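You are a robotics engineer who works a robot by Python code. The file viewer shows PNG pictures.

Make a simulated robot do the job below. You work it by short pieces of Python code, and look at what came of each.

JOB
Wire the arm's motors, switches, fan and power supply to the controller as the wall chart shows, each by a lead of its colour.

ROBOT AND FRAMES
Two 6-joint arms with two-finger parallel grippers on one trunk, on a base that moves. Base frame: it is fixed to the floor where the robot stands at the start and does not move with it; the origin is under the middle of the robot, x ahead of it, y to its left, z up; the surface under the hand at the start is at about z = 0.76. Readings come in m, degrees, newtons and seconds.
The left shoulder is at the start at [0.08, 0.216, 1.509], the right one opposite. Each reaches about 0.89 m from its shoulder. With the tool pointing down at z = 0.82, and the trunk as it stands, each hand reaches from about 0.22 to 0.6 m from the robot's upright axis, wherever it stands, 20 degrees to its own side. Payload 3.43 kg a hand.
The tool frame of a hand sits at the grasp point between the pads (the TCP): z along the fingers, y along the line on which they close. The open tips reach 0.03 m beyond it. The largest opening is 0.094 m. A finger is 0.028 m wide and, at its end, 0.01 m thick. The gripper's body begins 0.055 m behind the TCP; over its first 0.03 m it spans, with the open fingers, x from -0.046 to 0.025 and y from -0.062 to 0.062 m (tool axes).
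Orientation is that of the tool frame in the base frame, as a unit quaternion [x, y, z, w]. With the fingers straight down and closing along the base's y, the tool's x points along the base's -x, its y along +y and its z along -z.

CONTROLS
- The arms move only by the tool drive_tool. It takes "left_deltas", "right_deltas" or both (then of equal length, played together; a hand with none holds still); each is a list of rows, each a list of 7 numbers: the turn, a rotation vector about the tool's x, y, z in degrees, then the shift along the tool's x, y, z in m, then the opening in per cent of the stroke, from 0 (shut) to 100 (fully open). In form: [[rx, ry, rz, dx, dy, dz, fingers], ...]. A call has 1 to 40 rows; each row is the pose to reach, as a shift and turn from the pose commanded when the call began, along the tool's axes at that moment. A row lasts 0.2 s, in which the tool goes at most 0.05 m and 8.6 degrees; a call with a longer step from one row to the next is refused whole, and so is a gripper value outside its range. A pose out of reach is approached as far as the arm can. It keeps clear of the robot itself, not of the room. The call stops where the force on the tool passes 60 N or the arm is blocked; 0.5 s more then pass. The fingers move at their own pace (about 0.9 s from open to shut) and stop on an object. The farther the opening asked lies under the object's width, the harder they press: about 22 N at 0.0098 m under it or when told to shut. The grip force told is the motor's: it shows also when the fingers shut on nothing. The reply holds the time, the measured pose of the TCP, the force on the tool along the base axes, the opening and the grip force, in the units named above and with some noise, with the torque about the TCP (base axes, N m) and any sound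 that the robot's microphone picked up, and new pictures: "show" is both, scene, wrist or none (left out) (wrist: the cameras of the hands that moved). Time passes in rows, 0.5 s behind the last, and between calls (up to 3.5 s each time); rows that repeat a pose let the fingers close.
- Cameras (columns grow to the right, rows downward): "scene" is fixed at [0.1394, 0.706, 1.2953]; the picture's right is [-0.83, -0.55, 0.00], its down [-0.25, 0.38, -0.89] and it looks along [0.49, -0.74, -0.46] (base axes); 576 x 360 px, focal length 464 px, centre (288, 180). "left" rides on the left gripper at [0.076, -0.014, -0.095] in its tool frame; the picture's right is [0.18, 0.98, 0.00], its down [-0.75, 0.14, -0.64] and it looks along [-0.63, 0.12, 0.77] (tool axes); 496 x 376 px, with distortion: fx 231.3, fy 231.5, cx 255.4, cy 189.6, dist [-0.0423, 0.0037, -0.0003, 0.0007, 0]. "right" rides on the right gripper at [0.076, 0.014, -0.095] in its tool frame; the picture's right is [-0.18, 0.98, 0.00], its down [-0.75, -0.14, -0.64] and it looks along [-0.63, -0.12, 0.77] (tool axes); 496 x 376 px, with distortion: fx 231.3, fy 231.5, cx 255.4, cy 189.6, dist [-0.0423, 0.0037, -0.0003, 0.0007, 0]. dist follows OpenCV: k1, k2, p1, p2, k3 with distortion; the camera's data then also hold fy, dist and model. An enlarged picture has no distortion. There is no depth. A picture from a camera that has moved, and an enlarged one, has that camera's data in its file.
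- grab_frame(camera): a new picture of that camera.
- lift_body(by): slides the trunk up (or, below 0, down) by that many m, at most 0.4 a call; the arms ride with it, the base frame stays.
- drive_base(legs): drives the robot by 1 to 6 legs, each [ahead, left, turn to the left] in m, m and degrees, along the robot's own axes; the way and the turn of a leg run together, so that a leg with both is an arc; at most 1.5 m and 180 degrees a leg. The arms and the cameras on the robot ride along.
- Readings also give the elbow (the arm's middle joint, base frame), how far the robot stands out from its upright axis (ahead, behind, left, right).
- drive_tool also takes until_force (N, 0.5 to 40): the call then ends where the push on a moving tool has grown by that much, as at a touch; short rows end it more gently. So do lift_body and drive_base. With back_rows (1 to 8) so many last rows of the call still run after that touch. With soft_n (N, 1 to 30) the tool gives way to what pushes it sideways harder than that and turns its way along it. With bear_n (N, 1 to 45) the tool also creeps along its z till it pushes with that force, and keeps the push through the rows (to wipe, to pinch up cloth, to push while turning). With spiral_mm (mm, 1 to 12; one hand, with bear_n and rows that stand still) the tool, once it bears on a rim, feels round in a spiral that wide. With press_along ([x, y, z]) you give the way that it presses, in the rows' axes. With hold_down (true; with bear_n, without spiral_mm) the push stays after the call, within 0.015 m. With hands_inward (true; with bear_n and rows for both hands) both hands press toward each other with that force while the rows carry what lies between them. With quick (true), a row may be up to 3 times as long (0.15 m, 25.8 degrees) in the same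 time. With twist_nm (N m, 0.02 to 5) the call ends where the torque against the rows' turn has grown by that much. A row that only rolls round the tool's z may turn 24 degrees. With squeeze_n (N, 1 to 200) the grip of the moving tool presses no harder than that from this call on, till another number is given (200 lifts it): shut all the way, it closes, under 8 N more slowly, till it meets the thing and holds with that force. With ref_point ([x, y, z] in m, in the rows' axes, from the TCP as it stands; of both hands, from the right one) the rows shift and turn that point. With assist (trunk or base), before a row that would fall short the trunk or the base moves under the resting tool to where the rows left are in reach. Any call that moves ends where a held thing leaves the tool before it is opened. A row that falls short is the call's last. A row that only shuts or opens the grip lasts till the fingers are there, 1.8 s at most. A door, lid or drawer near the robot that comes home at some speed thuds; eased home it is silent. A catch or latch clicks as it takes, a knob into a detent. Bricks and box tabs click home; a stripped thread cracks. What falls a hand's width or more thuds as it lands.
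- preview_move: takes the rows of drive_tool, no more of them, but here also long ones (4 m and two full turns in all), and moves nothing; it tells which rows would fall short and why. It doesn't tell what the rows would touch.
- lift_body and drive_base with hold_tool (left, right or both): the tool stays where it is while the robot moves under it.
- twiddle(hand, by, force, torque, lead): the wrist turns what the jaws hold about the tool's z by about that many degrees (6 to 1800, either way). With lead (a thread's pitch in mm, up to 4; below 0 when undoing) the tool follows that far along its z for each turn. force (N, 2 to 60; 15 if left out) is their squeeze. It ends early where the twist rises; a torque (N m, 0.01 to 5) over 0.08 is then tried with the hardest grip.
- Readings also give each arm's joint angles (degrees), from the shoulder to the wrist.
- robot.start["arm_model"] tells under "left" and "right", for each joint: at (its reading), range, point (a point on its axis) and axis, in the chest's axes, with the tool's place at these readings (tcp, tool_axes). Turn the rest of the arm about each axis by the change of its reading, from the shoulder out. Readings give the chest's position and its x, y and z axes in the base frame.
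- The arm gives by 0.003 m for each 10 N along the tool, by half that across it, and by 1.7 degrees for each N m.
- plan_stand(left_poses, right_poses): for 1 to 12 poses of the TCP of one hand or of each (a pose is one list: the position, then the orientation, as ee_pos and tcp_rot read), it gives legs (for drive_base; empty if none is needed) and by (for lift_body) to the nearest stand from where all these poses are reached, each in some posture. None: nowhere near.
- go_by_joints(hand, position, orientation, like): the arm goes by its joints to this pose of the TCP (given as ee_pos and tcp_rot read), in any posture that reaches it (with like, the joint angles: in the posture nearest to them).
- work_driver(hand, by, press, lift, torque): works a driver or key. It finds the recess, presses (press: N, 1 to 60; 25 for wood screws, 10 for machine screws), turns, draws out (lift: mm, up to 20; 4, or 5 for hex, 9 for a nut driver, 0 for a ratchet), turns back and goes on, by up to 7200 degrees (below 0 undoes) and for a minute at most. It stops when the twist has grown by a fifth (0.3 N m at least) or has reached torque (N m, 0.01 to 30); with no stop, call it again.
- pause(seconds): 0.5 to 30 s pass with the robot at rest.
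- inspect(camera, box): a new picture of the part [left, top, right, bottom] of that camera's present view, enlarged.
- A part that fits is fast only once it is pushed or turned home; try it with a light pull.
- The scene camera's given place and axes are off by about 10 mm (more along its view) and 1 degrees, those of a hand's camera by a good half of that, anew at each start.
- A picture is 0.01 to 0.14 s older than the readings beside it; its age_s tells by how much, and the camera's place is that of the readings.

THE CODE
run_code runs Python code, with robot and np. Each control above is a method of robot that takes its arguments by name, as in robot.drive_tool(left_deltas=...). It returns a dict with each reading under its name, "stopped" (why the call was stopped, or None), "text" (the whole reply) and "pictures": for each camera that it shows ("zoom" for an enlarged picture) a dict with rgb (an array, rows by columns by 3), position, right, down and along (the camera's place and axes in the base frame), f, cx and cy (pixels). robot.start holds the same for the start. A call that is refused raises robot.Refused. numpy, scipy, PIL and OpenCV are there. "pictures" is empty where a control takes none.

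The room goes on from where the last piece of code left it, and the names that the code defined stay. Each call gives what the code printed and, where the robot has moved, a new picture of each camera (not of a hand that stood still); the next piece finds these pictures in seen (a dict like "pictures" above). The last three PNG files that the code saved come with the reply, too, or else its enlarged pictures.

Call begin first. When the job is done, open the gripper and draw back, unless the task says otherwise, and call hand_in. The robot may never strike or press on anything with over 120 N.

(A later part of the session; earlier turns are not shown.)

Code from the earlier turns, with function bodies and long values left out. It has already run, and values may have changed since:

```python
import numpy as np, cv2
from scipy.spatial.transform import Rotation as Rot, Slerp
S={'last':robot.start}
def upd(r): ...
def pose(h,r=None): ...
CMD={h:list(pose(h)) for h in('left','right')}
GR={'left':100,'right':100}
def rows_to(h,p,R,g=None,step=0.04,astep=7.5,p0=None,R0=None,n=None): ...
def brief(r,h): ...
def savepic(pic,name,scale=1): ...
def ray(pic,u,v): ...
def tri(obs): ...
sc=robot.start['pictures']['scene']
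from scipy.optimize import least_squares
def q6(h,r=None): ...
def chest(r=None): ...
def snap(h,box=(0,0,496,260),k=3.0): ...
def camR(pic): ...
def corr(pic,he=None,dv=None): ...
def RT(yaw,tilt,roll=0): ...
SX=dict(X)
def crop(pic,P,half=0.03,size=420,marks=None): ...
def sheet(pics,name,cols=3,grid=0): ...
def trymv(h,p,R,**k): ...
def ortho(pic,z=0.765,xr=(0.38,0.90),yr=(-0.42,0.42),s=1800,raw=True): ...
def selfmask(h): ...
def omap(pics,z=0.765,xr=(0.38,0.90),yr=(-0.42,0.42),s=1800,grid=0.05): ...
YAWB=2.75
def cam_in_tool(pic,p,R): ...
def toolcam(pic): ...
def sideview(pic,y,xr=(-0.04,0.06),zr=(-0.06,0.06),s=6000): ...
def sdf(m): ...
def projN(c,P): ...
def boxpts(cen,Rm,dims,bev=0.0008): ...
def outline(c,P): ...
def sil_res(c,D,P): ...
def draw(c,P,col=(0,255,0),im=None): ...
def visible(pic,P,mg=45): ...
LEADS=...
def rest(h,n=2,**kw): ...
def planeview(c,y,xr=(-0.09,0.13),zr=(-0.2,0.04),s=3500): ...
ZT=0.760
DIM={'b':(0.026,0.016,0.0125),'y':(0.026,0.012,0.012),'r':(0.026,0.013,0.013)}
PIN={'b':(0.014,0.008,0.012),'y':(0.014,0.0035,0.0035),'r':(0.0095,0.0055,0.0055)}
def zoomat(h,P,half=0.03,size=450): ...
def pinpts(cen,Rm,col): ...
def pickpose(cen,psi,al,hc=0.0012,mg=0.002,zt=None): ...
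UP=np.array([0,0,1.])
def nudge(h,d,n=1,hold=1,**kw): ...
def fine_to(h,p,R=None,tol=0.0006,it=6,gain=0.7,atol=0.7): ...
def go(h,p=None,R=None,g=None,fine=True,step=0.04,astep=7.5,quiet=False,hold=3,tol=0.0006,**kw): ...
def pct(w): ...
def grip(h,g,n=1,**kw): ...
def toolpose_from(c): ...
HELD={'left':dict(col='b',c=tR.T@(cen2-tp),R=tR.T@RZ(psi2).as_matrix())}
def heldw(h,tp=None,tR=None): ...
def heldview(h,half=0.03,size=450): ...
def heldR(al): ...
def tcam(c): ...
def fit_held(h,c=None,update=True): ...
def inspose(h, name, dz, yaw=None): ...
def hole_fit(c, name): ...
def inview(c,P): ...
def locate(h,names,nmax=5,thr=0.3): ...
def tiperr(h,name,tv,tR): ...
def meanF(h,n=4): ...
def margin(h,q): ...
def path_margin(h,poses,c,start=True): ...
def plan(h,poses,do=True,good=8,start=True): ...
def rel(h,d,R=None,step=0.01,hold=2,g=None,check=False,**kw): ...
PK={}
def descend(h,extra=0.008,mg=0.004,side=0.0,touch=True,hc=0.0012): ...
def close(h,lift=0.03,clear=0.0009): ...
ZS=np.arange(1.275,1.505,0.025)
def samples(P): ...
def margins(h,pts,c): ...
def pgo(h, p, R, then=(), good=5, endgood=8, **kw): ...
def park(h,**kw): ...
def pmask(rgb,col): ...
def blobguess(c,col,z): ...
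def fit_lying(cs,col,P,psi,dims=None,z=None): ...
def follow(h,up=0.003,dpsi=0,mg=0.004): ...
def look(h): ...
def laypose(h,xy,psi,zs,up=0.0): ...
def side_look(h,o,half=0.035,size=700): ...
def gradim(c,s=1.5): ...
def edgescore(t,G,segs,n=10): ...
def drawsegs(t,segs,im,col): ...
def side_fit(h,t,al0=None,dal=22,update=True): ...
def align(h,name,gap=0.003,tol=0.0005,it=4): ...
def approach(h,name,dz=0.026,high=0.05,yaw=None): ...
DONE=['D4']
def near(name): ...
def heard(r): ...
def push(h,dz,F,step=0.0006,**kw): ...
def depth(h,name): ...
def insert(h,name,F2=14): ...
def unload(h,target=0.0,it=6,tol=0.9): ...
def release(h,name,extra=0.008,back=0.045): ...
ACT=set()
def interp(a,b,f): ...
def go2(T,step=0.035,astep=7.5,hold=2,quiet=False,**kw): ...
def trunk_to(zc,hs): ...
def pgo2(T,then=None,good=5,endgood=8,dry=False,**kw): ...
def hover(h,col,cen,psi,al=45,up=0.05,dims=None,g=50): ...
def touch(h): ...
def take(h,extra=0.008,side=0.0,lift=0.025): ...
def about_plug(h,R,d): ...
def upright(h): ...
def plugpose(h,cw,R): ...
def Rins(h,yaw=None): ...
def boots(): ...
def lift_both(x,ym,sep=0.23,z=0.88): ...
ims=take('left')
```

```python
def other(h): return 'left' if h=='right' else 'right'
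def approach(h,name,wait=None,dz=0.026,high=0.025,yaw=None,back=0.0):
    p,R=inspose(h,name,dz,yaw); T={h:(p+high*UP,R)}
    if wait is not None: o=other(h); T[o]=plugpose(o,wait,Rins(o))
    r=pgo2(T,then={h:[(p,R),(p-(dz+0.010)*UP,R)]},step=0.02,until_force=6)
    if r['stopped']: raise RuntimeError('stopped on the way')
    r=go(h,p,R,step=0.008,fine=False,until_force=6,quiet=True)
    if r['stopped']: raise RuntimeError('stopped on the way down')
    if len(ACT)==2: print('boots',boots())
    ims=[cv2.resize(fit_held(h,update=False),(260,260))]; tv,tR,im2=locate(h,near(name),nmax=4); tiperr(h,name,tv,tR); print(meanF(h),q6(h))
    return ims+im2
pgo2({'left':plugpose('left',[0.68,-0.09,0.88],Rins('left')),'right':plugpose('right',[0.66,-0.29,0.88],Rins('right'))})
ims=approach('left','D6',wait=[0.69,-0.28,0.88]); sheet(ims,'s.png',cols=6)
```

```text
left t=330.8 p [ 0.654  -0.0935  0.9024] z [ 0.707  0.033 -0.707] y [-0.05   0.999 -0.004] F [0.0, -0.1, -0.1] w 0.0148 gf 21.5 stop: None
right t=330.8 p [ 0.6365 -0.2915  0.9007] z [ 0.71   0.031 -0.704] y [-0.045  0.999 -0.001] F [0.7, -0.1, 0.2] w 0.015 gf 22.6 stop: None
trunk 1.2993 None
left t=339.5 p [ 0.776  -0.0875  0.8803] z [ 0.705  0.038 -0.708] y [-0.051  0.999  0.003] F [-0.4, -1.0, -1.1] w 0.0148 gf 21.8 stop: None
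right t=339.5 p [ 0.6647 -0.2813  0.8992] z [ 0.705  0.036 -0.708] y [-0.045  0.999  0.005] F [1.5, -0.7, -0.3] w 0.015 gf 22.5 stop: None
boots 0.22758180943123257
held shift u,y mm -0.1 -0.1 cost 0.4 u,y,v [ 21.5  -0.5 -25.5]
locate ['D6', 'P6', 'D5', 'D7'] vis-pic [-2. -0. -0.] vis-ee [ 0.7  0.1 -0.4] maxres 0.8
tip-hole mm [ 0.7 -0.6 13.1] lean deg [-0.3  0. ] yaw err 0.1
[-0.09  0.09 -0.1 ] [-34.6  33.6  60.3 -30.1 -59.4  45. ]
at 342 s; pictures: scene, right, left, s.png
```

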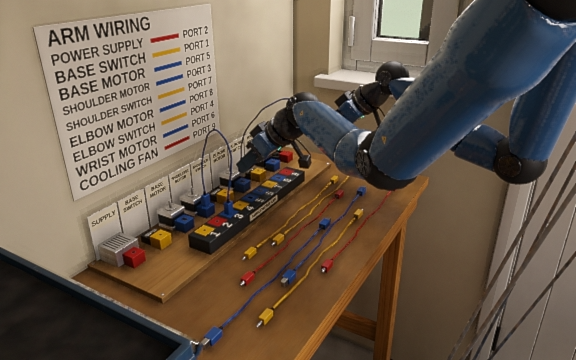

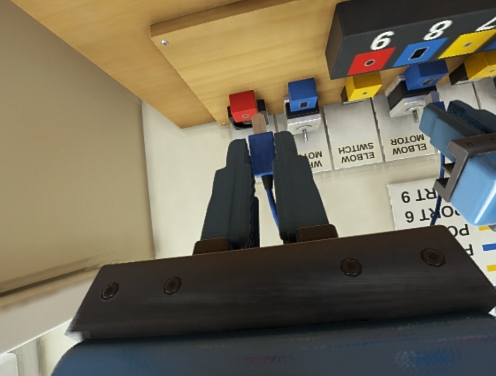

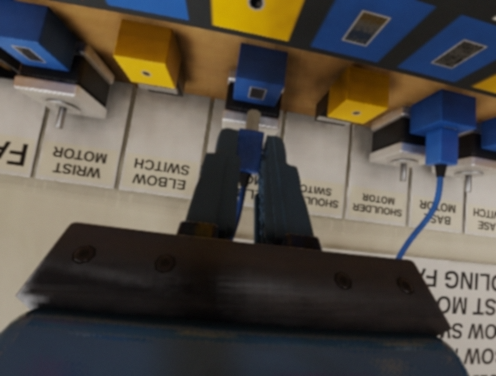

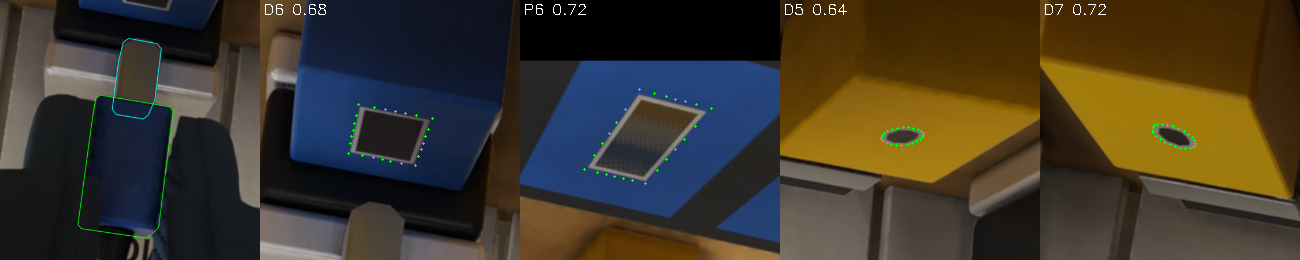

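```python
def unload(h,lo,hi,it=8):
    # bring the vertical force into [lo,hi] by small steps
    for i in range(it):
        F=meanF(h,3)
        if lo<=F[2]<=hi and np.linalg.norm(F[:2])<3: break
        d=F-np.array([0,0,(lo+hi)/2]); r=nudge(h,np.clip(d*np.array([0.00015,0.00015,0.00033]),-0.005,0.005),n=2,hold=1)
        if heard(r): print(heard(r))
    print('  F',F,'z',pose(h)[0][2],'steps',i); return F
def release(h,name,extra=0.008,back=0.045):
    unload(h,-4.0,-1.2); d=depth(h,name); unload(h,-1.5,2.5)
    if d<PIN[HELD[h]['col']][0]-0.0012: raise RuntimeError('not home')
    grip(h,pct(HELD[h]['dims'][1]+extra),n=3); DONE.append(name); ACT.discard(h)
    p,R=pose(h); r=rel(h,-back*R.apply([0,0,1])+0.008*UP,step=0.01,until_force=5); print(heard(r)); brief(r,h)
ok=insert('left','D6'); c,im=heldview('left'); sheet([im],'s.png')
if ok: release('left','D6')
```

```text
locate ['D6', 'P6', 'D5', 'D7'] vis-pic [-2.  -0.1 -0. ] vis-ee [ 0.7  0.2 -0.4] maxres 0.8
tip-hole mm [ 0.7 -0.7 13.3] lean deg [-0.3  0. ] yaw err 0.0
locate ['D6', 'P7', 'P6', 'D5'] vis-pic [-1.2 -0.5 -0.1] vis-ee [ 0.2  0.4 -1.7] maxres 1.1
tip-hole mm [ 0.7 -0.   2.8] lean deg [-0.2 -0. ] yaw err 0.1
locate ['D6', 'P7', 'P6', 'D5'] vis-pic [-1.   0.1 -0.1] vis-ee [-0.1  0.5 -0.8] maxres 0.7
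tip-hole mm [-0.3  0.2  2.8] lean deg [-0.2 -0. ] yaw err 0.2
push moved [-0.1  1.5 -7.6] F [0.6, 0.9, 1.3] w 0.0148 | force stop [] []
locate ['P7', 'P6', 'P8', 'D5'] vis-pic [-1.3  0.3 -0.6] vis-ee [ 0.2 -1.3 -1.1] maxres 1.0
tip-hole mm [ 0.3 -0.1 -4.8] lean deg [0.3 0. ] yaw err 0.2
push moved [ 0.3 -2.2 -9.8] F [2.0, 2.4, 12.4] w 0.0148 | None ['heard: snap'] []
locate ['P7', 'P6', 'P8', 'D5'] vis-pic [-0.9 -1.5 -0.8] vis-ee [-0.5  1.1 -0.3] maxres 0.8
tip-hole mm [  0.5  -0.1 -13.5] lean deg [ 1.  -0.1] yaw err 0.3
snap True depth 13.5 of 13.0 F [ 0.69  2.73 13.05]
  F [-1.06 -0.19 -3.33] z 0.8299 steps 3
locate ['P7', 'P6', 'P8', 'D5'] vis-pic [-0.8 -0.3 -0.6] vis-ee [0.7 0.5 0.7] maxres 0.2
tip-hole mm [  0.2  -0.1 -13.5] lean deg [-0.5 -0.2] yaw err -0.2
  F [-2.56  0.54 -1.43] z 0.8298 steps 1
[]
left t=366.8 p [ 0.7453 -0.09    0.8726] z [ 0.702  0.031 -0.711] y [-0.045  0.999 -0.001] F [0.6, 0.2, 0.6] w 0.0239 gf 0.1 stop: None
at 367 s; pictures: scene, left, s.png
```

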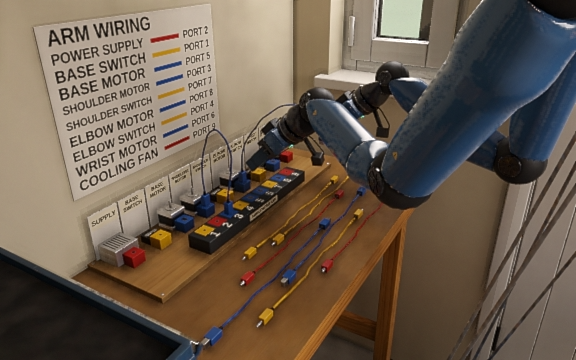

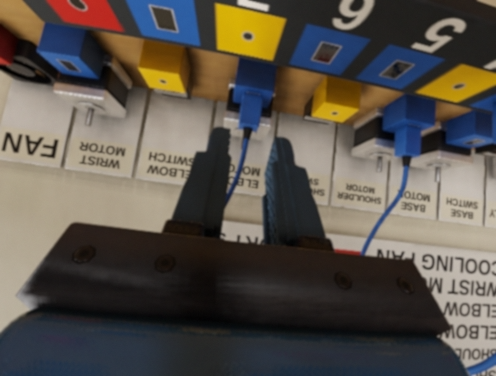

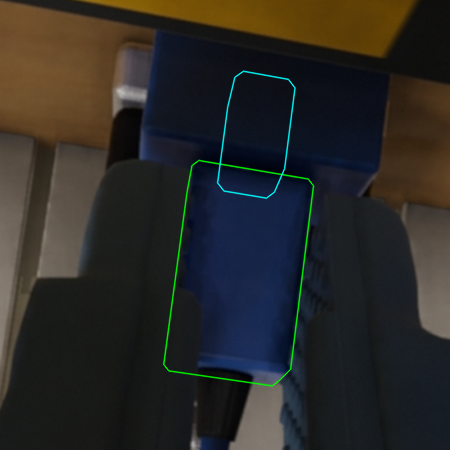

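```python
def clear(h,x=0.60):
    p,R=pose(h); r=pgo2({h:([x,p[1],max(p[2],0.90)],R)},step=0.02,until_force=5,hold=0,quiet=True)
    if r['stopped']: raise RuntimeError('snag')
def park(h,**kw):
    s=1 if h=='left' else -1; c=chest()[0]
    return go2({h:([c[0]+0.44,c[1]+0.29*s,c[2]-0.35],RT(0,42))},hold=0,quiet=True,**kw)
clear('left'); park('left')
ims=approach('right','P8'); sheet(ims,'s.png',cols=6)
```

```text
right t=383.2 p [ 0.7088 -0.1415  0.8892] z [ 0.705  0.04  -0.708] y [-0.053  0.999  0.004] F [-0.7, 0.3, -0.3] w 0.015 gf 21.9 stop: None
held shift u,y mm -0.0 -0.1 cost 0.8 u,y,v [ 21.    0.4 -25. ]
locate ['P8', 'P7', 'P9', 'D7'] vis-pic [-0.5  0.5 -0.4] vis-ee [-0.2  0.8 -1.2] maxres 1.0
tip-hole mm [-0.4  0.5 11.2] lean deg [ 0.2 -0.1] yaw err -0.3
[ 0.09 -0.12 -0.24] [-10.1   5.9 102.   -6.2 -63.1   8.1]
at 386 s; pictures: scene, right, left, s.png
```

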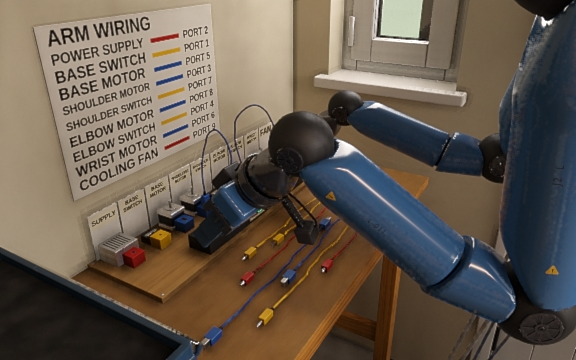

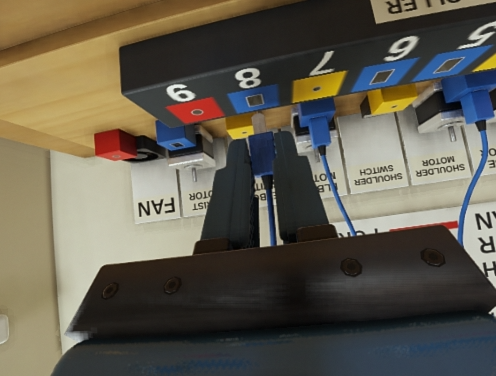

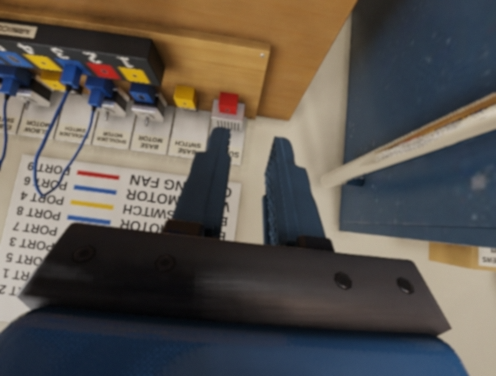

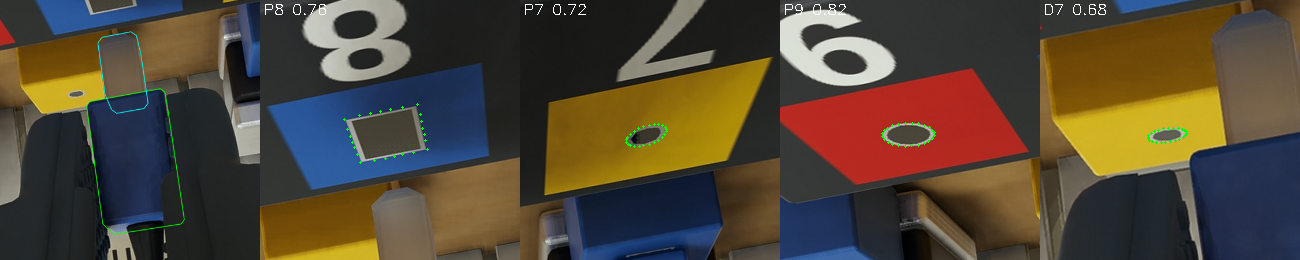

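```python
ok=insert('right','P8'); c,im=heldview('right'); sheet([im],'t.png')
if ok:
    release('right','P8'); clear('right')
    pgo2({'right':([0.62,-0.26,0.90],RT(45,0))},quiet=True)
    ims=hover('right','y',LEADS[2][2],-87.3); print(q6('right')); sheet(ims,'s.png')
```

```text
locate ['P8', 'P7', 'P9', 'D7'] vis-pic [-0.6  0.6 -0.3] vis-ee [-0.3  0.8 -1.2] maxres 0.9
tip-hole mm [-0.4  0.6 11.3] lean deg [ 0.2 -0.1] yaw err -0.3
locate ['P8', 'P7', 'P9', 'D7'] vis-pic [-0.4  0.9 -0.5] vis-ee [-0.3  1.5 -1.8] maxres 8.5
tip-hole mm [-0.1  0.7  3.2] lean deg [ 0.2 -0.1] yaw err -0.3
locate ['P8', 'P7', 'P9', 'D7'] vis-pic [ 0.4  0.  -1. ] vis-ee [ 0.2  1.9 -0.2] maxres 11.8
tip-hole mm [ 0.2 -0.1  3.1] lean deg [ 0.3 -0.2] yaw err -0.3
push moved [ 0.8  0.1 -5.7] F [-1.0, 1.4, 0.8] w 0.015 | force stop [] []
locate ['P7', 'P9', 'P6', 'D8'] vis-pic [-1.  -0.1  0.2] vis-ee [-1.4  1.4 -1.2] maxres 1.5
tip-hole mm [-0.7 -0.2 -3.6] lean deg [0.1 0. ] yaw err -0.1
push moved [ -2.6   1.4 -11.4] F [-4.4, -0.1, 11.4] w 0.015 | None ['heard: snap'] []
locate ['P7', 'P9', 'P6', 'D8'] vis-pic [ 0.2  0.2 -0.9] vis-ee [0.5 0.1 0.4] maxres 0.5
tip-hole mm [ -0.5  -0.1 -13.1] lean deg [1.3 0. ] yaw err -0.2
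snap True depth 13.1 of 13.0 F [-3.51  1.21 12.69]
  F [ 1.23  1.23 -1.75] z 0.8358 steps 3
locate ['P7', 'P9', 'P6', 'D8'] vis-pic [-1.3 -0.3  0.5] vis-ee [0.7 0.2 0.3] maxres 0.5
tip-hole mm [ -0.5  -0.1 -13.1] lean deg [0.3 0. ] yaw err -0.3
  F [-0.53  0.28  0.09] z 0.8358 steps 1
[]
right t=409.1 p [ 0.676  -0.1439  0.877 ] z [ 0.709  0.028 -0.705] y [-0.042  0.999 -0.002] F [0.1, 0.3, -0.7] w 0.024 gf 0.1 stop: None
trunk 1.4252 None
trunk 1.3765 None
right t=422.0 p [ 0.6471 -0.2494  0.8418] z [ 0.032 -0.709 -0.704] y [-0.999 -0.046  0.001] F [-0.7, 0.1, -0.6] w 0.0473 gf 0.1 stop: None
plug at [ 0.6472 -0.2712  0.766 ] psi -87.5 res 0.19
  plug in tool u,y,v [ 22.4  -1.3 -74.8] hand psi -87.6
[-13.7  20.3  64.9 -44.3 -94.5 -78.8]
at 422 s; pictures: scene, right, left, t.png, s.png
```

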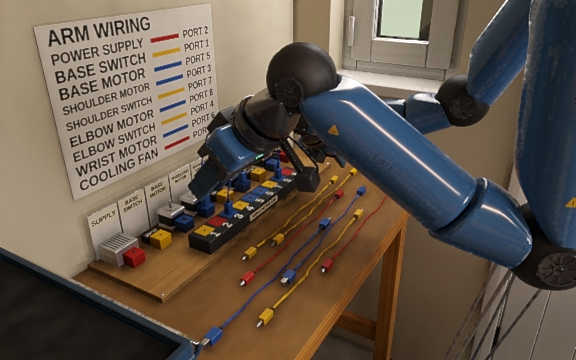

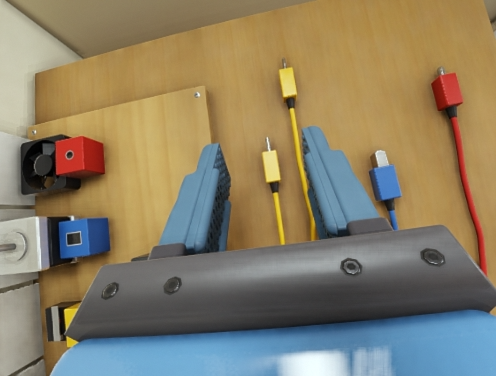

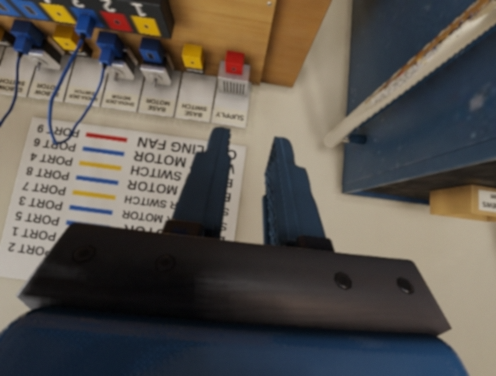

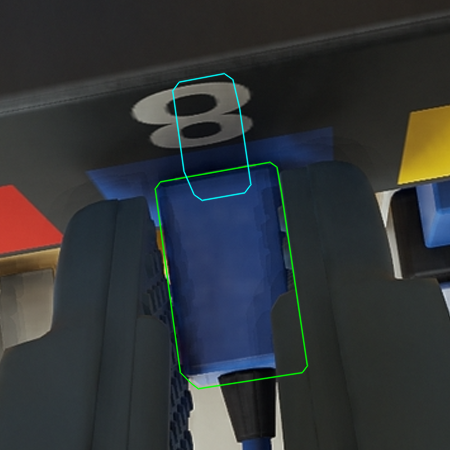

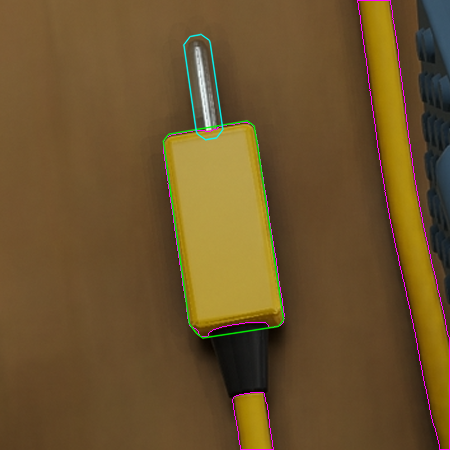

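```python
def locate(h,names,nmax=5,thr=0.5):
    pic=robot.grab_frame(camera=h)['pictures'][h]; pic['hand']=h; c0=corr(pic); obs=[]; ims=[]
    for k in names:
        if len(obs)>=nmax or len(ims)>=nmax+3: break
        if not inview(c0,SX[k]): continue
        c=zoomat(h,SX[k],0.02,260); uv,s_,rg=hole_fit(c,k); im=c['rgb'].copy()
        for q in rg[::2]: cv2.circle(im,tuple(np.round(q).astype(int)),1,(0,255,0) if s_>thr else (255,0,0),-1)
        cv2.putText(im,'%s %.2f'%(k,s_),(3,14),0,0.5,(255,255,255),1); ims.append(im)
        if s_>thr: obs.append((k,c,uv))
    tp,tR=toolpose_from(c0); pe=pose(h)[0]; prior=(pe-tp)/2
    def f(x):
        r=[(x[:3]-prior)/0.0008,x[3:]/0.001]
        for k,c,uv in obs:
            q=dict(c); Rm=Rot.from_rotvec(x[3:]).as_matrix()@camR(c); q.update(position=c['position']+x[:3],right=Rm[:,0],down=Rm[:,1],along=Rm[:,2])
            r.append((projN(q,SX[k])-uv)*((SX[k]-c['position'])@c['along'])/c['f']/(0.00012 if k==names[0] else 0.00025))
        return np.concatenate(r)
    while True:
        s=least_squares(f,np.zeros(6),x_scale=1e-3,loss='soft_l1'); e=np.linalg.norm(s.fun[6:].reshape(-1,2),axis=1)
        if len(obs)>2 and e.max()>3.5: obs.pop(int(e.argmax()))
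        else: break
    dR=Rot.from_rotvec(s.x[3:]).as_matrix(); tv=c0['position']+s.x[:3]+dR@(tp-c0['position'])
    print('loc',' '.join(o[0] for o in obs),'vis-ee',np.round((tv-pe)*1e3,1),'res %.1f'%np.abs(s.fun).max(),end=' | ')
    return tv,dR@tR,ims
def hover_left(n,psi=92.7):
    x,y=LEADS[n][1]; pgo2({'left':([min(x,0.60),y+0.02,0.91],RT(-45,0))},quiet=True)
    return hover('left',LEADS[n][0],LEADS[n][1],psi)
def hover_right(n,psi=-87.3):
    x,y=LEADS[n][2]; pgo2({'right':([min(x,0.60),y,0.91],RT(45,0))},quiet=True)
    return hover('right',LEADS[n][0],LEADS[n][2],psi)
ims=take('right'); upright('right')
ims+=hover_left(2); print(q6('left')); sheet(ims,'s.png',cols=4)
```

```text
plug at [ 0.6467 -0.2711  0.766 ] psi -87.2 res 0.13
  plug in tool u,y,v [ 21.   -0.1 -44. ]
plug at [ 0.6471 -0.273   0.766 ] psi -87.9 res 0.18
  plug in tool u,y,v [ 22.7  -0.3 -31.2]
touch True [ 0.6471 -0.2493  0.7922] [0.8, -1.2, 0.8] []
plug at [ 0.6464 -0.2707  0.766 ] psi -87.6 res 0.18
al 45.3 u,y,v [ 22.7  -0.1 -25.9] v by touch -25.2 by readings -25.9
width 0.0111 22.2 [0.12, 0.24, 0.61]
right t=432.1 p [ 0.6456 -0.2499  0.8158] z [ 0.029 -0.704 -0.71 ] y [-0.999 -0.047  0.005] F [-0.6, 0.1, -0.7] w 0.0111 gf 22.0 stop: None
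held shift u,y mm -0.2 0.1 cost 6.2 u,y,v [ 22.5   0.8 -25.5]
right t=433.8 p [ 0.6459 -0.255   0.8363] z [ 0.    -0.003 -1.   ] y [-0.999 -0.034  0.   ] F [-1.1, 1.0, -0.3] w 0.011 gf 22.0 stop: None
trunk 1.4474 None
trunk 1.3764 None
trunk 1.351 None
left t=444.1 p [0.6283 0.0876 0.8414] z [-0.035  0.709 -0.704] y [ 0.999  0.048 -0.001] F [-0.1, 0.6, 0.3] w 0.047 gf 0.1 stop: None
plug at [0.6274 0.1121 0.766 ] psi 93.9 res 0.29
  plug in tool u,y,v [ 23.2   0.7 -76.1] hand psi 93.1
[ -30.8   31.6   51.5  -38.3 -107.8  -60.2]
at 444 s; pictures: scene, right, left, s.png
```

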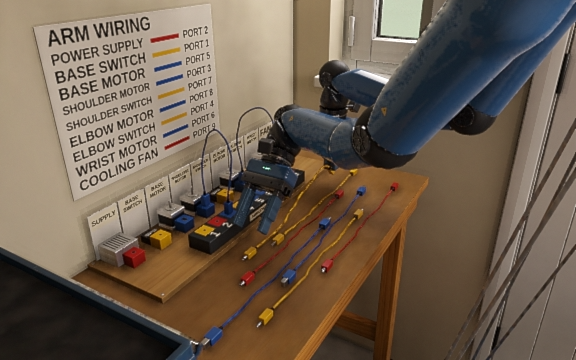

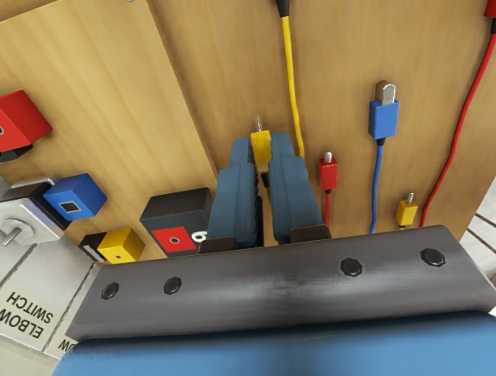

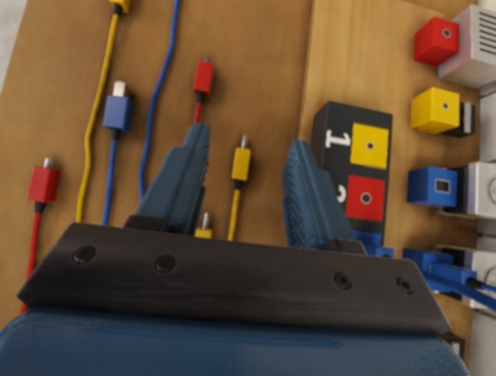

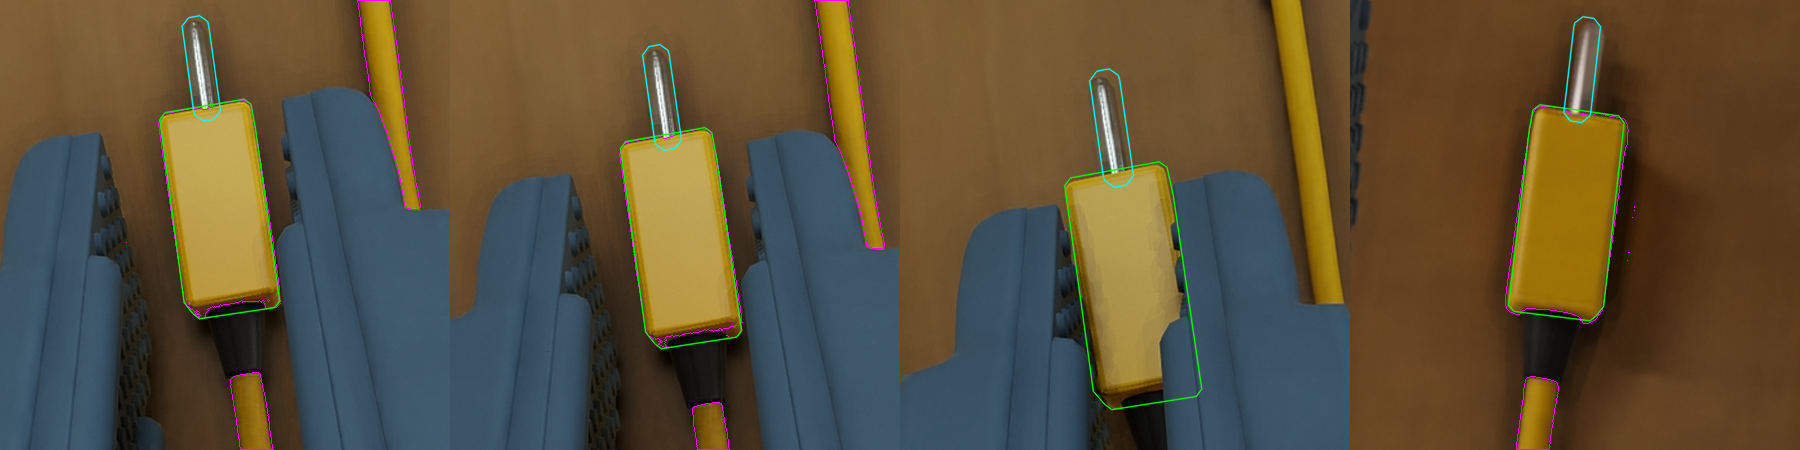

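```python
PIN['y']=(0.0135,0.0035,0.0035)
ims=take('left')
lift_both(0.61,-0.11,sep=0.20)
ims+=[fit_held('left'),fit_held('right')]; sheet(ims,'t.png',cols=5)
ims=approach('left','D5',wait=[0.62,-0.185,0.88]); sheet(ims,'s.png',cols=7)
```

```text
plug at [0.6282 0.1133 0.766 ] psi 94.6 res 0.19
  plug in tool u,y,v [ 22.7   0.3 -45.3]
plug at [0.6273 0.1124 0.766 ] psi 93.7 res 0.30
  plug in tool u,y,v [ 21.1  -0.1 -29.5]
touch True [0.6287 0.0908 0.7905] [-0.5, 0.4, 1.9] []
plug at [0.628 0.112 0.766] psi 93.5 res 0.30
al 45.1 u,y,v [ 21.3  -0.3 -26.5] v by touch -25.1 by readings -26.6
width 0.0112 21.8 [-0.04, 0.09, 0.44]
left t=453.2 p [0.6296 0.0899 0.8184] z [-0.054  0.703 -0.709] y [ 0.997  0.077 -0.   ] F [-0.8, -0.2, -0.7] w 0.0112 gf 22.3 stop: None
held shift u,y mm -0.2 -0.1 cost 4.5 u,y,v [ 21.1  -0.7 -25.8]
boots 0.2795530754580175
left t=458.4 p [ 0.584  -0.0125  0.9004] z [ 0.706  0.029 -0.708] y [-0.044  0.999 -0.003] F [-0.2, 0.7, -1.3] w 0.0112 gf 22.5 stop: None
right t=458.4 p [ 0.5836 -0.2105  0.9025] z [ 0.71   0.037 -0.704] y [-0.049  0.999  0.003] F [-0.4, -0.2, 0.6] w 0.011 gf 22.4 stop: None
boots 0.19939744817777383
held shift u,y mm -0.2 -0.1 cost 0.3 u,y,v [ 20.9  -0.8 -25.8]
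held shift u,y mm -0.3 -0.1 cost 2.6 u,y,v [ 22.2   0.7 -25.5]
left t=466.9 p [ 0.7737 -0.0176  0.8815] z [ 0.711  0.038 -0.702] y [-0.051  0.999  0.003] F [-0.1, 0.5, -0.1] w 0.0111 gf 22.0 stop: None
right t=466.9 p [ 0.5945 -0.1848  0.9031] z [ 0.708  0.04  -0.705] y [-0.052  0.999  0.004] F [0.2, -0.3, -0.4] w 0.011 gf 22.2 stop: None
boots 0.2490562629627872
held shift u,y mm -0.1 0.2 cost 0.9 u,y,v [ 20.8  -0.6 -25.8]
loc D5 P4 D3 vis-ee [-0.2  0.5 -0.6] res 1.1 | tip-hole mm [ 0.5 -0.6 12.1] lean deg [-0.2 -0.2] yaw err 0.3
[ 0.22 -0.14 -0.35] [-28.4  26.1  63.8 -27.4 -52.8  40.8]
at 470 s; pictures: scene, right, left, s.png
```

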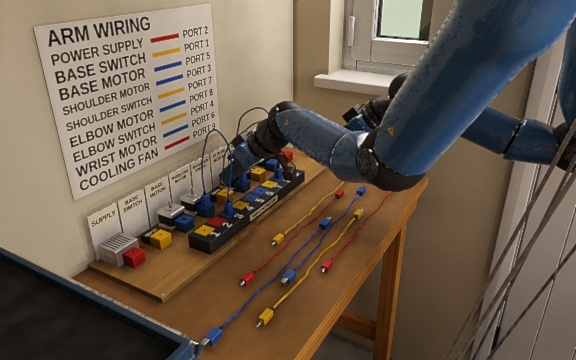

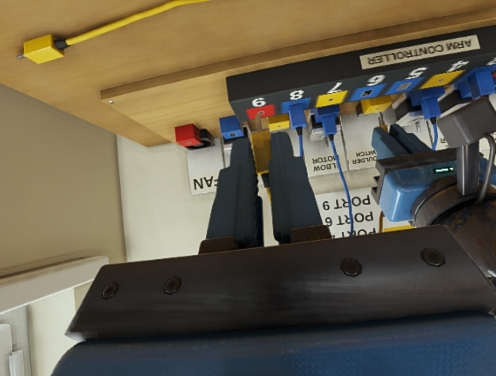

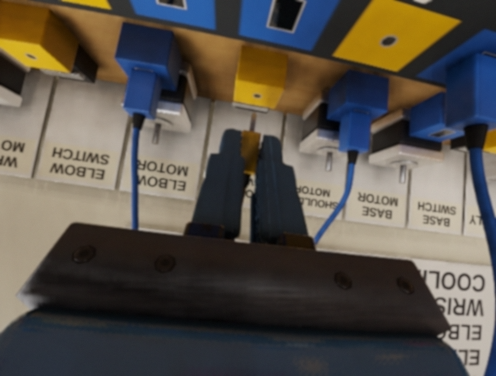

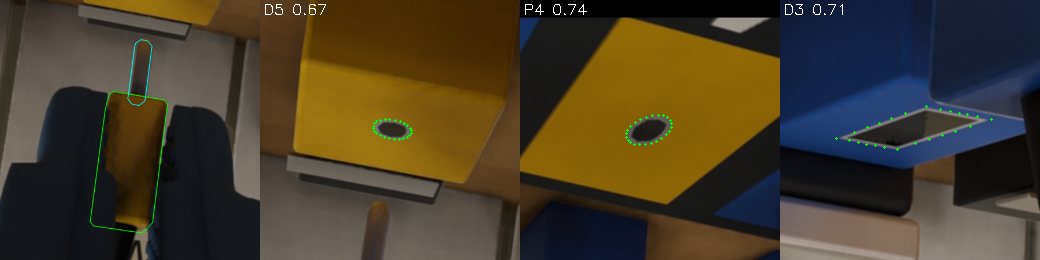

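```python
ok=insert('left','D5'); c,im=heldview('left'); sheet([im],'s.png')
if ok: release('left','D5')
```

```text
loc D5 P4 D3 vis-ee [-0.3  0.4 -0.7] res 1.1 | tip-hole mm [ 0.5 -0.6 12.2] lean deg [-0.2 -0.2] yaw err 0.3
loc D5 P5 P4 vis-ee [ 0.2  1.  -1.6] res 1.2 | tip-hole mm [-0.1  0.2  3. ] lean deg [-0.3 -0.2] yaw err 0.1
push moved [  0.6   0.2 -12.8] F [1.0, 2.4, 0.3] w 0.0111 | force stop [] []
loc P5 P4 P6 vis-ee [-0.5  0.3  0.2] res 0.8 | tip-hole mm [ 0.1 -0.2 -7.8] lean deg [-0.  -0.2] yaw err 0.2
push moved [-1.7 -0.4 -4.5] F [0.9, 3.0, 11.7] w 0.0111 | None ['heard: snap'] []
loc P5 P4 P6 vis-ee [ 0.6  0.6 -1.5] res 0.9 | tip-hole mm [ -0.   -0.2 -13.7] lean deg [ 0.7 -0. ] yaw err 0.3
snap True depth 13.7 of 13.5 F [-0.72  4.2  12.38]
  F [ 1.05 -1.82 -1.53] z 0.8303 steps 3
loc P5 P4 P6 vis-ee [ 0.8  0.3 -0.2] res 1.4 | tip-hole mm [  0.1   0.  -13.7] lean deg [-0.2 -0.3] yaw err 0.1
  F [2.19 1.38 0.99] z 0.8301 steps 3
[]
left t=496.5 p [ 0.7411 -0.0202  0.8708] z [ 0.702  0.034 -0.711] y [-0.052  0.999 -0.004] F [-1.1, 0.1, 0.1] w 0.0201 gf 0.1 stop: None
at 496 s; pictures: scene, left, s.png
```

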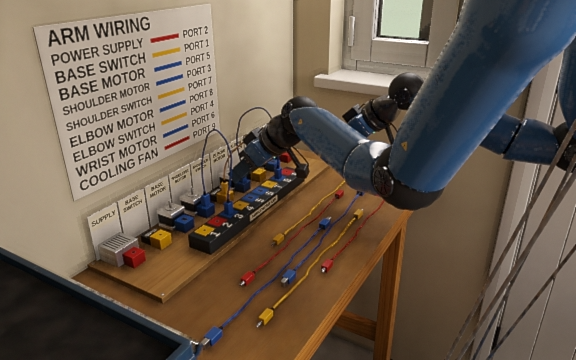

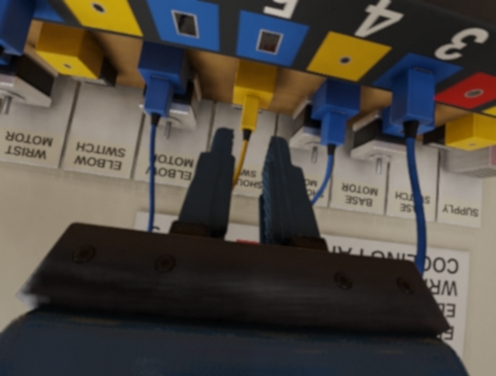

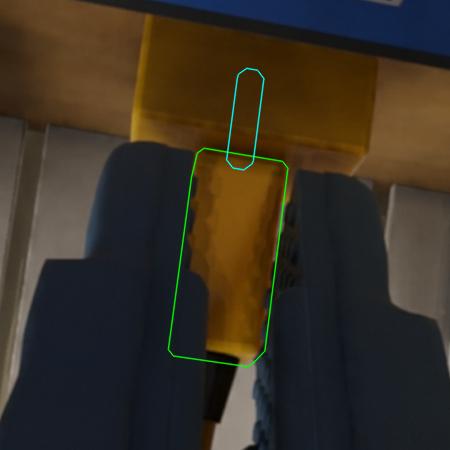

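```python
def front(h,name,x=0.64,yaw=None,z=0.875):
    yw=np.radians(YAWB if yaw is None else yaw); P=SX[name]; d=(P[0]-x)/np.cos(yw)
    r=pgo2({h:plugpose(h,[x,P[1]-d*np.sin(yw),z],Rins(h,yaw))},step=0.025,until_force=6,quiet=True,hold=0)
    if r['stopped']: raise RuntimeError('snag')
clear('left'); park('left')
front('right','P7')
ims=approach('right','P7',high=0.015); sheet(ims,'s.png',cols=7)
```

```text
right t=513.4 p [ 0.7045 -0.1022  0.8774] z [ 0.71   0.037 -0.704] y [-0.049  0.999  0.003] F [-0.4, -0.4, -0.3] w 0.011 gf 22.0 stop: None
held shift u,y mm -0.0 -0.1 cost 1.1 u,y,v [ 22.2   0.6 -25.5]
loc P7 P6 P5 P9 vis-ee [-0.6  2.1 -1.2] res 0.9 | tip-hole mm [ 0.6  1.2 10.6] lean deg [-0.1  0.3] yaw err 0.1
[-0.24 -0.46 -0.24] [-15.7   6.2  93.1 -10.9 -55.1  15.5]
at 516 s; pictures: scene, right, left, s.png
```

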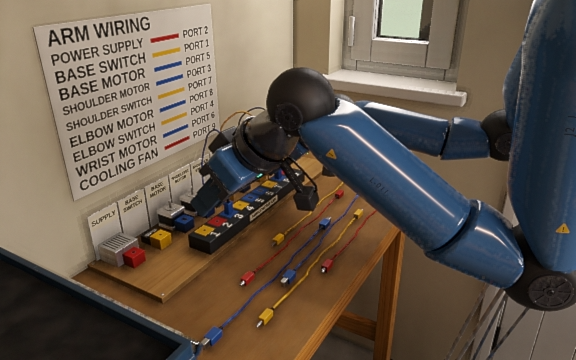

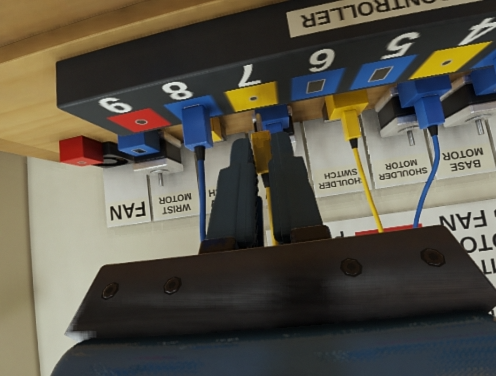

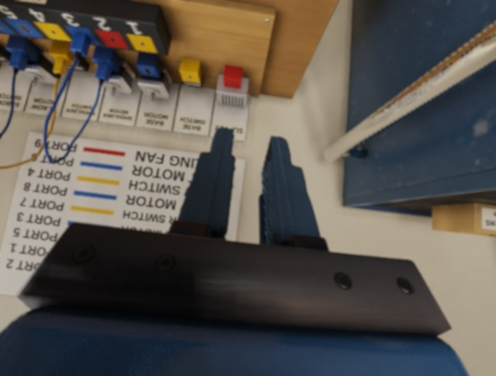

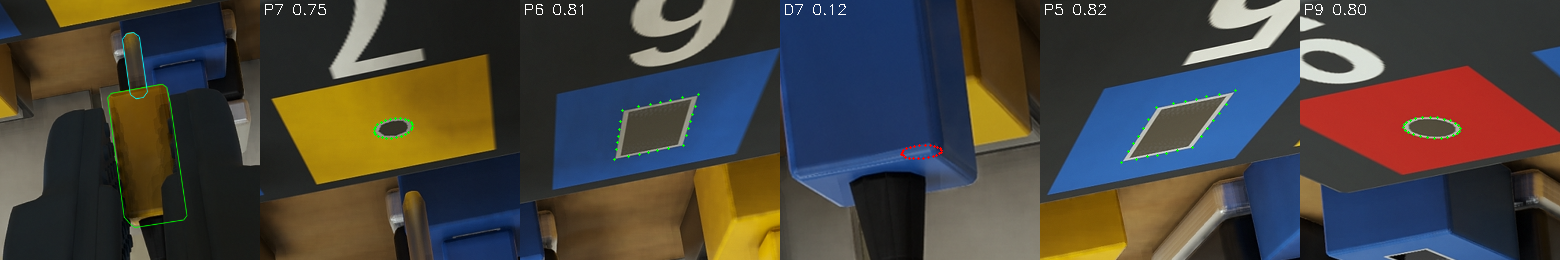

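```python
ok=insert('right','P7'); c,im=heldview('right'); sheet([im],'t.png')
if ok:
    release('right','P7'); clear('right')
    pgo2({'right':([0.62,-0.10,0.97],RT(0,40))},quiet=True); grip('right',100)
    pv=snap('right',k=2); savepic(pv,'a.png')
```

```text
loc P7 P6 P5 P9 vis-ee [-0.7  2.1 -1.2] res 0.9 | tip-hole mm [ 0.7  1.2 10.7] lean deg [-0.1  0.3] yaw err 0.1
loc P7 P6 P5 P9 vis-ee [ 0.4  1.5 -1.7] res 1.7 | tip-hole mm [-0.4  0.4  3.6] lean deg [-0.1  0.3] yaw err 0.0
loc P7 P6 P5 P9 vis-ee [-0.2  1.8 -0.9] res 1.4 | tip-hole mm [ 0.1 -0.   3. ] lean deg [0.1 0.3] yaw err 0.0
push moved [ -0.8   0.8 -11.7] F [0.4, 0.5, 1.5] w 0.011 | force stop [] []
loc P6 P5 P9 P4 vis-ee [-0.6  1.3  0.3] res 1.1 | tip-hole mm [-0.9 -0.1 -7.5] lean deg [ 0.2 -0.2] yaw err 0.0
push moved [-0.9 -0.7 -5.2] F [-0.9, -2.1, 12.6] w 0.011 | None ['heard: snap'] []
loc P6 P5 P9 P4 vis-ee [ 0.   2.  -0.8] res 1.6 | tip-hole mm [ -0.6  -0.1 -13.4] lean deg [ 1.  -0.1] yaw err -0.1
snap True depth 13.4 of 13.5 F [-2.22 -1.66 13.99]
  F [-0.58 -0.05 -2.04] z 0.8384 steps 3
loc P6 P5 P9 P4 vis-ee [ 0.1  1.3 -0.7] res 0.7 | tip-hole mm [ -0.7  -0.1 -13.3] lean deg [-0.2 -0. ] yaw err -0.1
  F [0.8  1.24 0.51] z 0.8383 steps 2
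[]
right t=541.5 p [ 0.6712 -0.1044  0.8772] z [ 0.71   0.034 -0.704] y [-0.049  0.999 -0.001] F [-1.2, -0.7, -0.5] w 0.0201 gf 0.0 stop: None
at 548 s; pictures: scene, right, t.png, a.png
```

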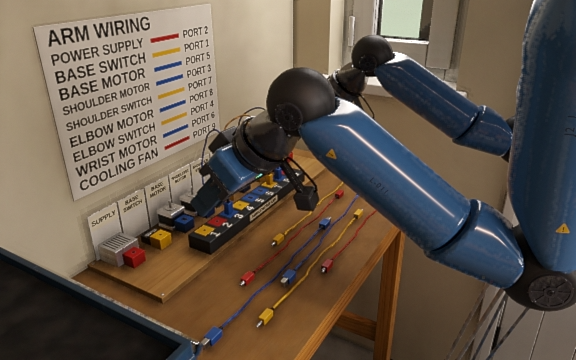

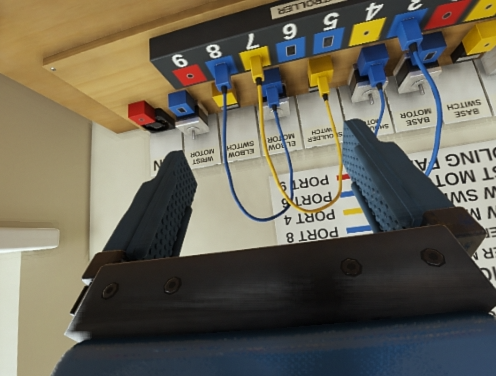

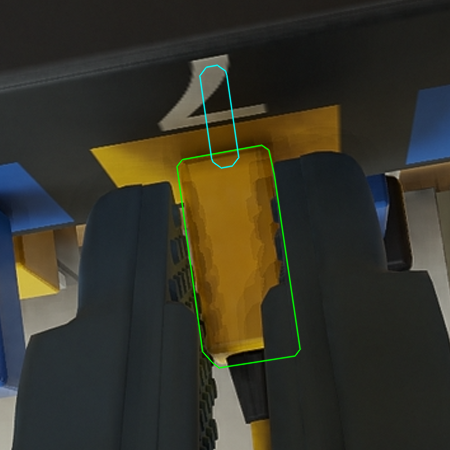

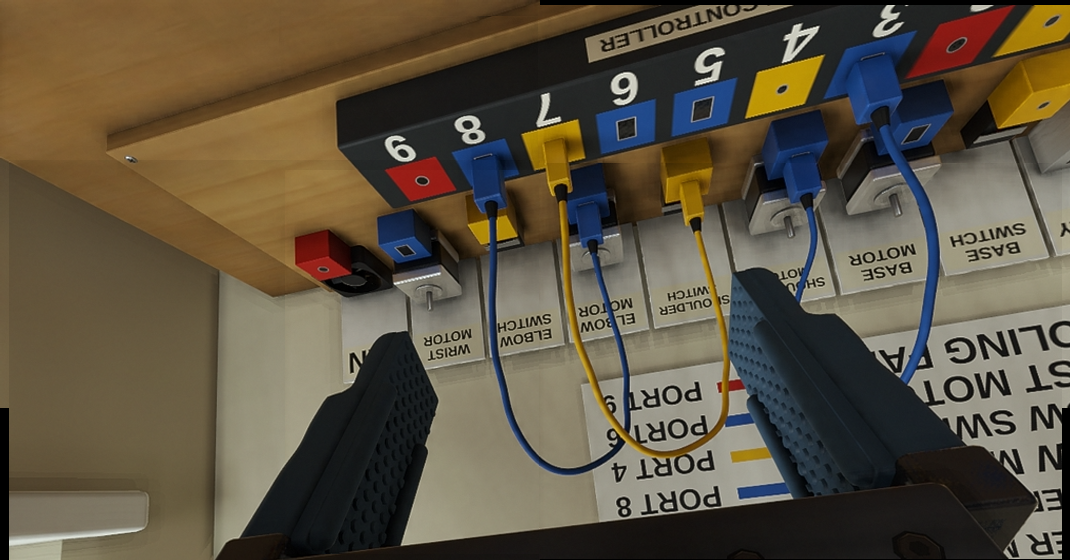

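```python
pr=dict(seen['right']); pr['hand']='right'; pr=corr(pr)
o,d=ray(pr,88,200); print('corner on x=0.885',o+d*(0.885-o[0])/d[0])
o,d=ray(sc,295,100); print('scene corner',o+d*(0.885-o[0])/d[0])
print('sill end',tri([(pr,58,238),(sc,316,80)]))
ims=hover_right(3); ims+=take('right'); upright('right')
ims+=hover_left(3); print(q6('left')); sheet(ims,'s.png',cols=5)
```

```text
corner on x=0.885 [ 0.885      -0.46533333  0.89227048]
scene corner [ 0.885      -0.46123794  0.86060506]
sill end (array([ 0.75848123, -0.37787279,  0.96538777]), [0.0071, 0.0071])
trunk 1.4486 None
trunk 1.4039 None
right t=556.4 p [ 0.6241 -0.3218  0.842 ] z [ 0.033 -0.705 -0.708] y [-0.999 -0.048  0.002] F [-0.4, 0.9, 0.2] w 0.0472 gf 0.0 stop: None
plug at [ 0.6252 -0.3423  0.766 ] psi -87.8 res 0.14
  plug in tool u,y,v [ 21.4   0.2 -76. ] hand psi -87.4
plug at [ 0.6248 -0.3425  0.766 ] psi -88.1 res 0.17
  plug in tool u,y,v [ 22.8  -0.5 -44.7]
plug at [ 0.6256 -0.3425  0.766 ] psi -88.2 res 0.17
  plug in tool u,y,v [ 21.7  -0.2 -29.7]
touch True [ 0.6259 -0.3211  0.7911] [0.4, -0.4, 0.8] []
plug at [ 0.6254 -0.3411  0.766 ] psi -88.3 res 0.15
al 45.2 u,y,v [ 21.7   0.2 -25.5] v by touch -25.1 by readings -25.7
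width 0.0111 22.0 [-0.11, -0.33, -0.17]
right t=565.8 p [ 0.625  -0.3199  0.8163] z [ 0.021 -0.705 -0.709] y [-1.    -0.027 -0.003] F [0.2, -0.4, -0.5] w 0.0111 gf 22.2 stop: None
held shift u,y mm -0.1 0.2 cost 6.6 u,y,v [ 21.6   0.9 -25.4]
right t=567.5 p [ 0.6256 -0.3259  0.8359] z [-0.004 -0.001 -1.   ] y [-0.999 -0.034  0.004] F [-0.1, 0.4, 0.2] w 0.011 gf 22.3 stop: None
Traceback (most recent call last):
  File "code70", line 7, in <module>
    ims+=hover_left(3); print(q6('left')); sheet(ims,'s.png',cols=5)
         ~~~~~~~~~~^^^
  File "code65", line 27, in hover_left
    return hover('left',LEADS[n][0],LEADS[n][1],psi)
  File "code58", line 65, in hover
    pgo2({h:(p+up*UP,R)},then={h:[(p-0.008*UP,R)]})
    ~~~~^^^^^^^^^^^^^^^^^^^^^^^^^^^^^^^^^^^^^^^^^^^
  File "code58", line 37, in pgo2
    if not endok.any() or not ok.any(0).all(): raise RuntimeError('no trunk height: %s'%np.round(M.max(0),0)+' end %s'%np.round(em,0))
                                               ^^^^^^^^^^^^^^^^^^^^^^^^^^^^^^^^^^^^^^^^^^^^^^^^^^^^^^^^^^^^^^^^^^^^^^^^^^^^^^^^^^^^^^^
RuntimeError: no trunk height: [20. 20. 18. 13. 11.  6.] end [-29. -27. -12.  -0.  -7. -17. -27. -38. -50. -62. -74.]
at 570 s; pictures: scene, right, left, 1343_zoom.png, 1347_zoom.png, 1352_zoom.png
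```

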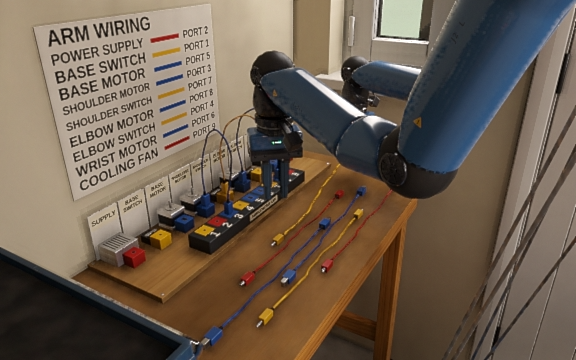

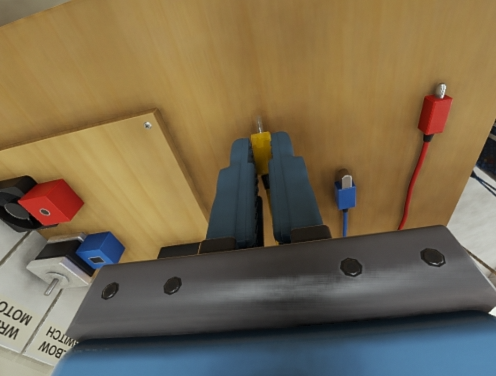

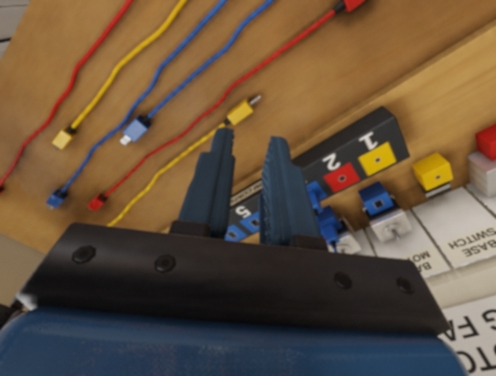

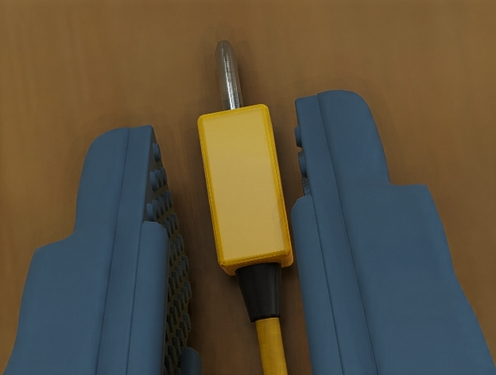

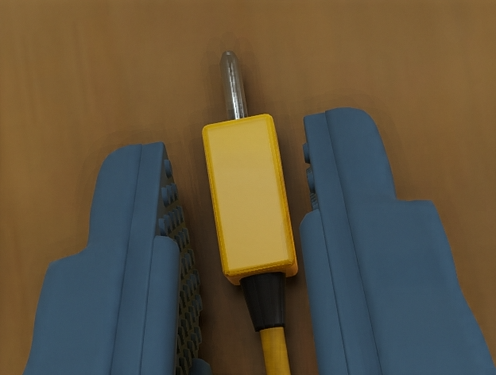

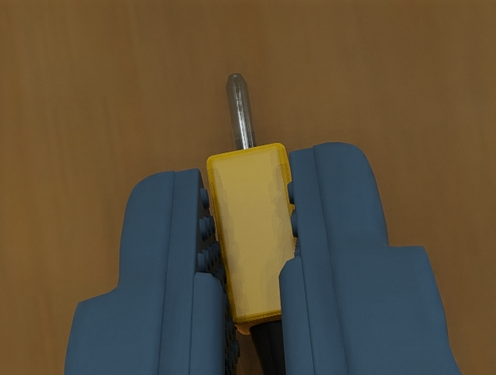

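```python
GR['left']=100
print(meanF('right'))
pgo2({'left':([0.56,0.08,0.97],RT(-90,52))})
pa=snap('left',box=(90,60,420,260),k=3); savepic(pa,'a.png')
z=robot.inspect(camera='scene',box=[290,20,490,145])['pictures']['zoom']; savepic(z,'b.png'); zsc=z
```

```text
[-0.29 -0.29 -0.26]
left t=573.5 p [0.5622 0.0794 0.9694] z [ 0.003 -0.787 -0.617] y [ 1.    -0.001  0.005] F [-1.0, 0.2, -0.7] w 0.0941 gf 0.1 stop: None
at 574 s; pictures: scene, left, a.png, b.png
```

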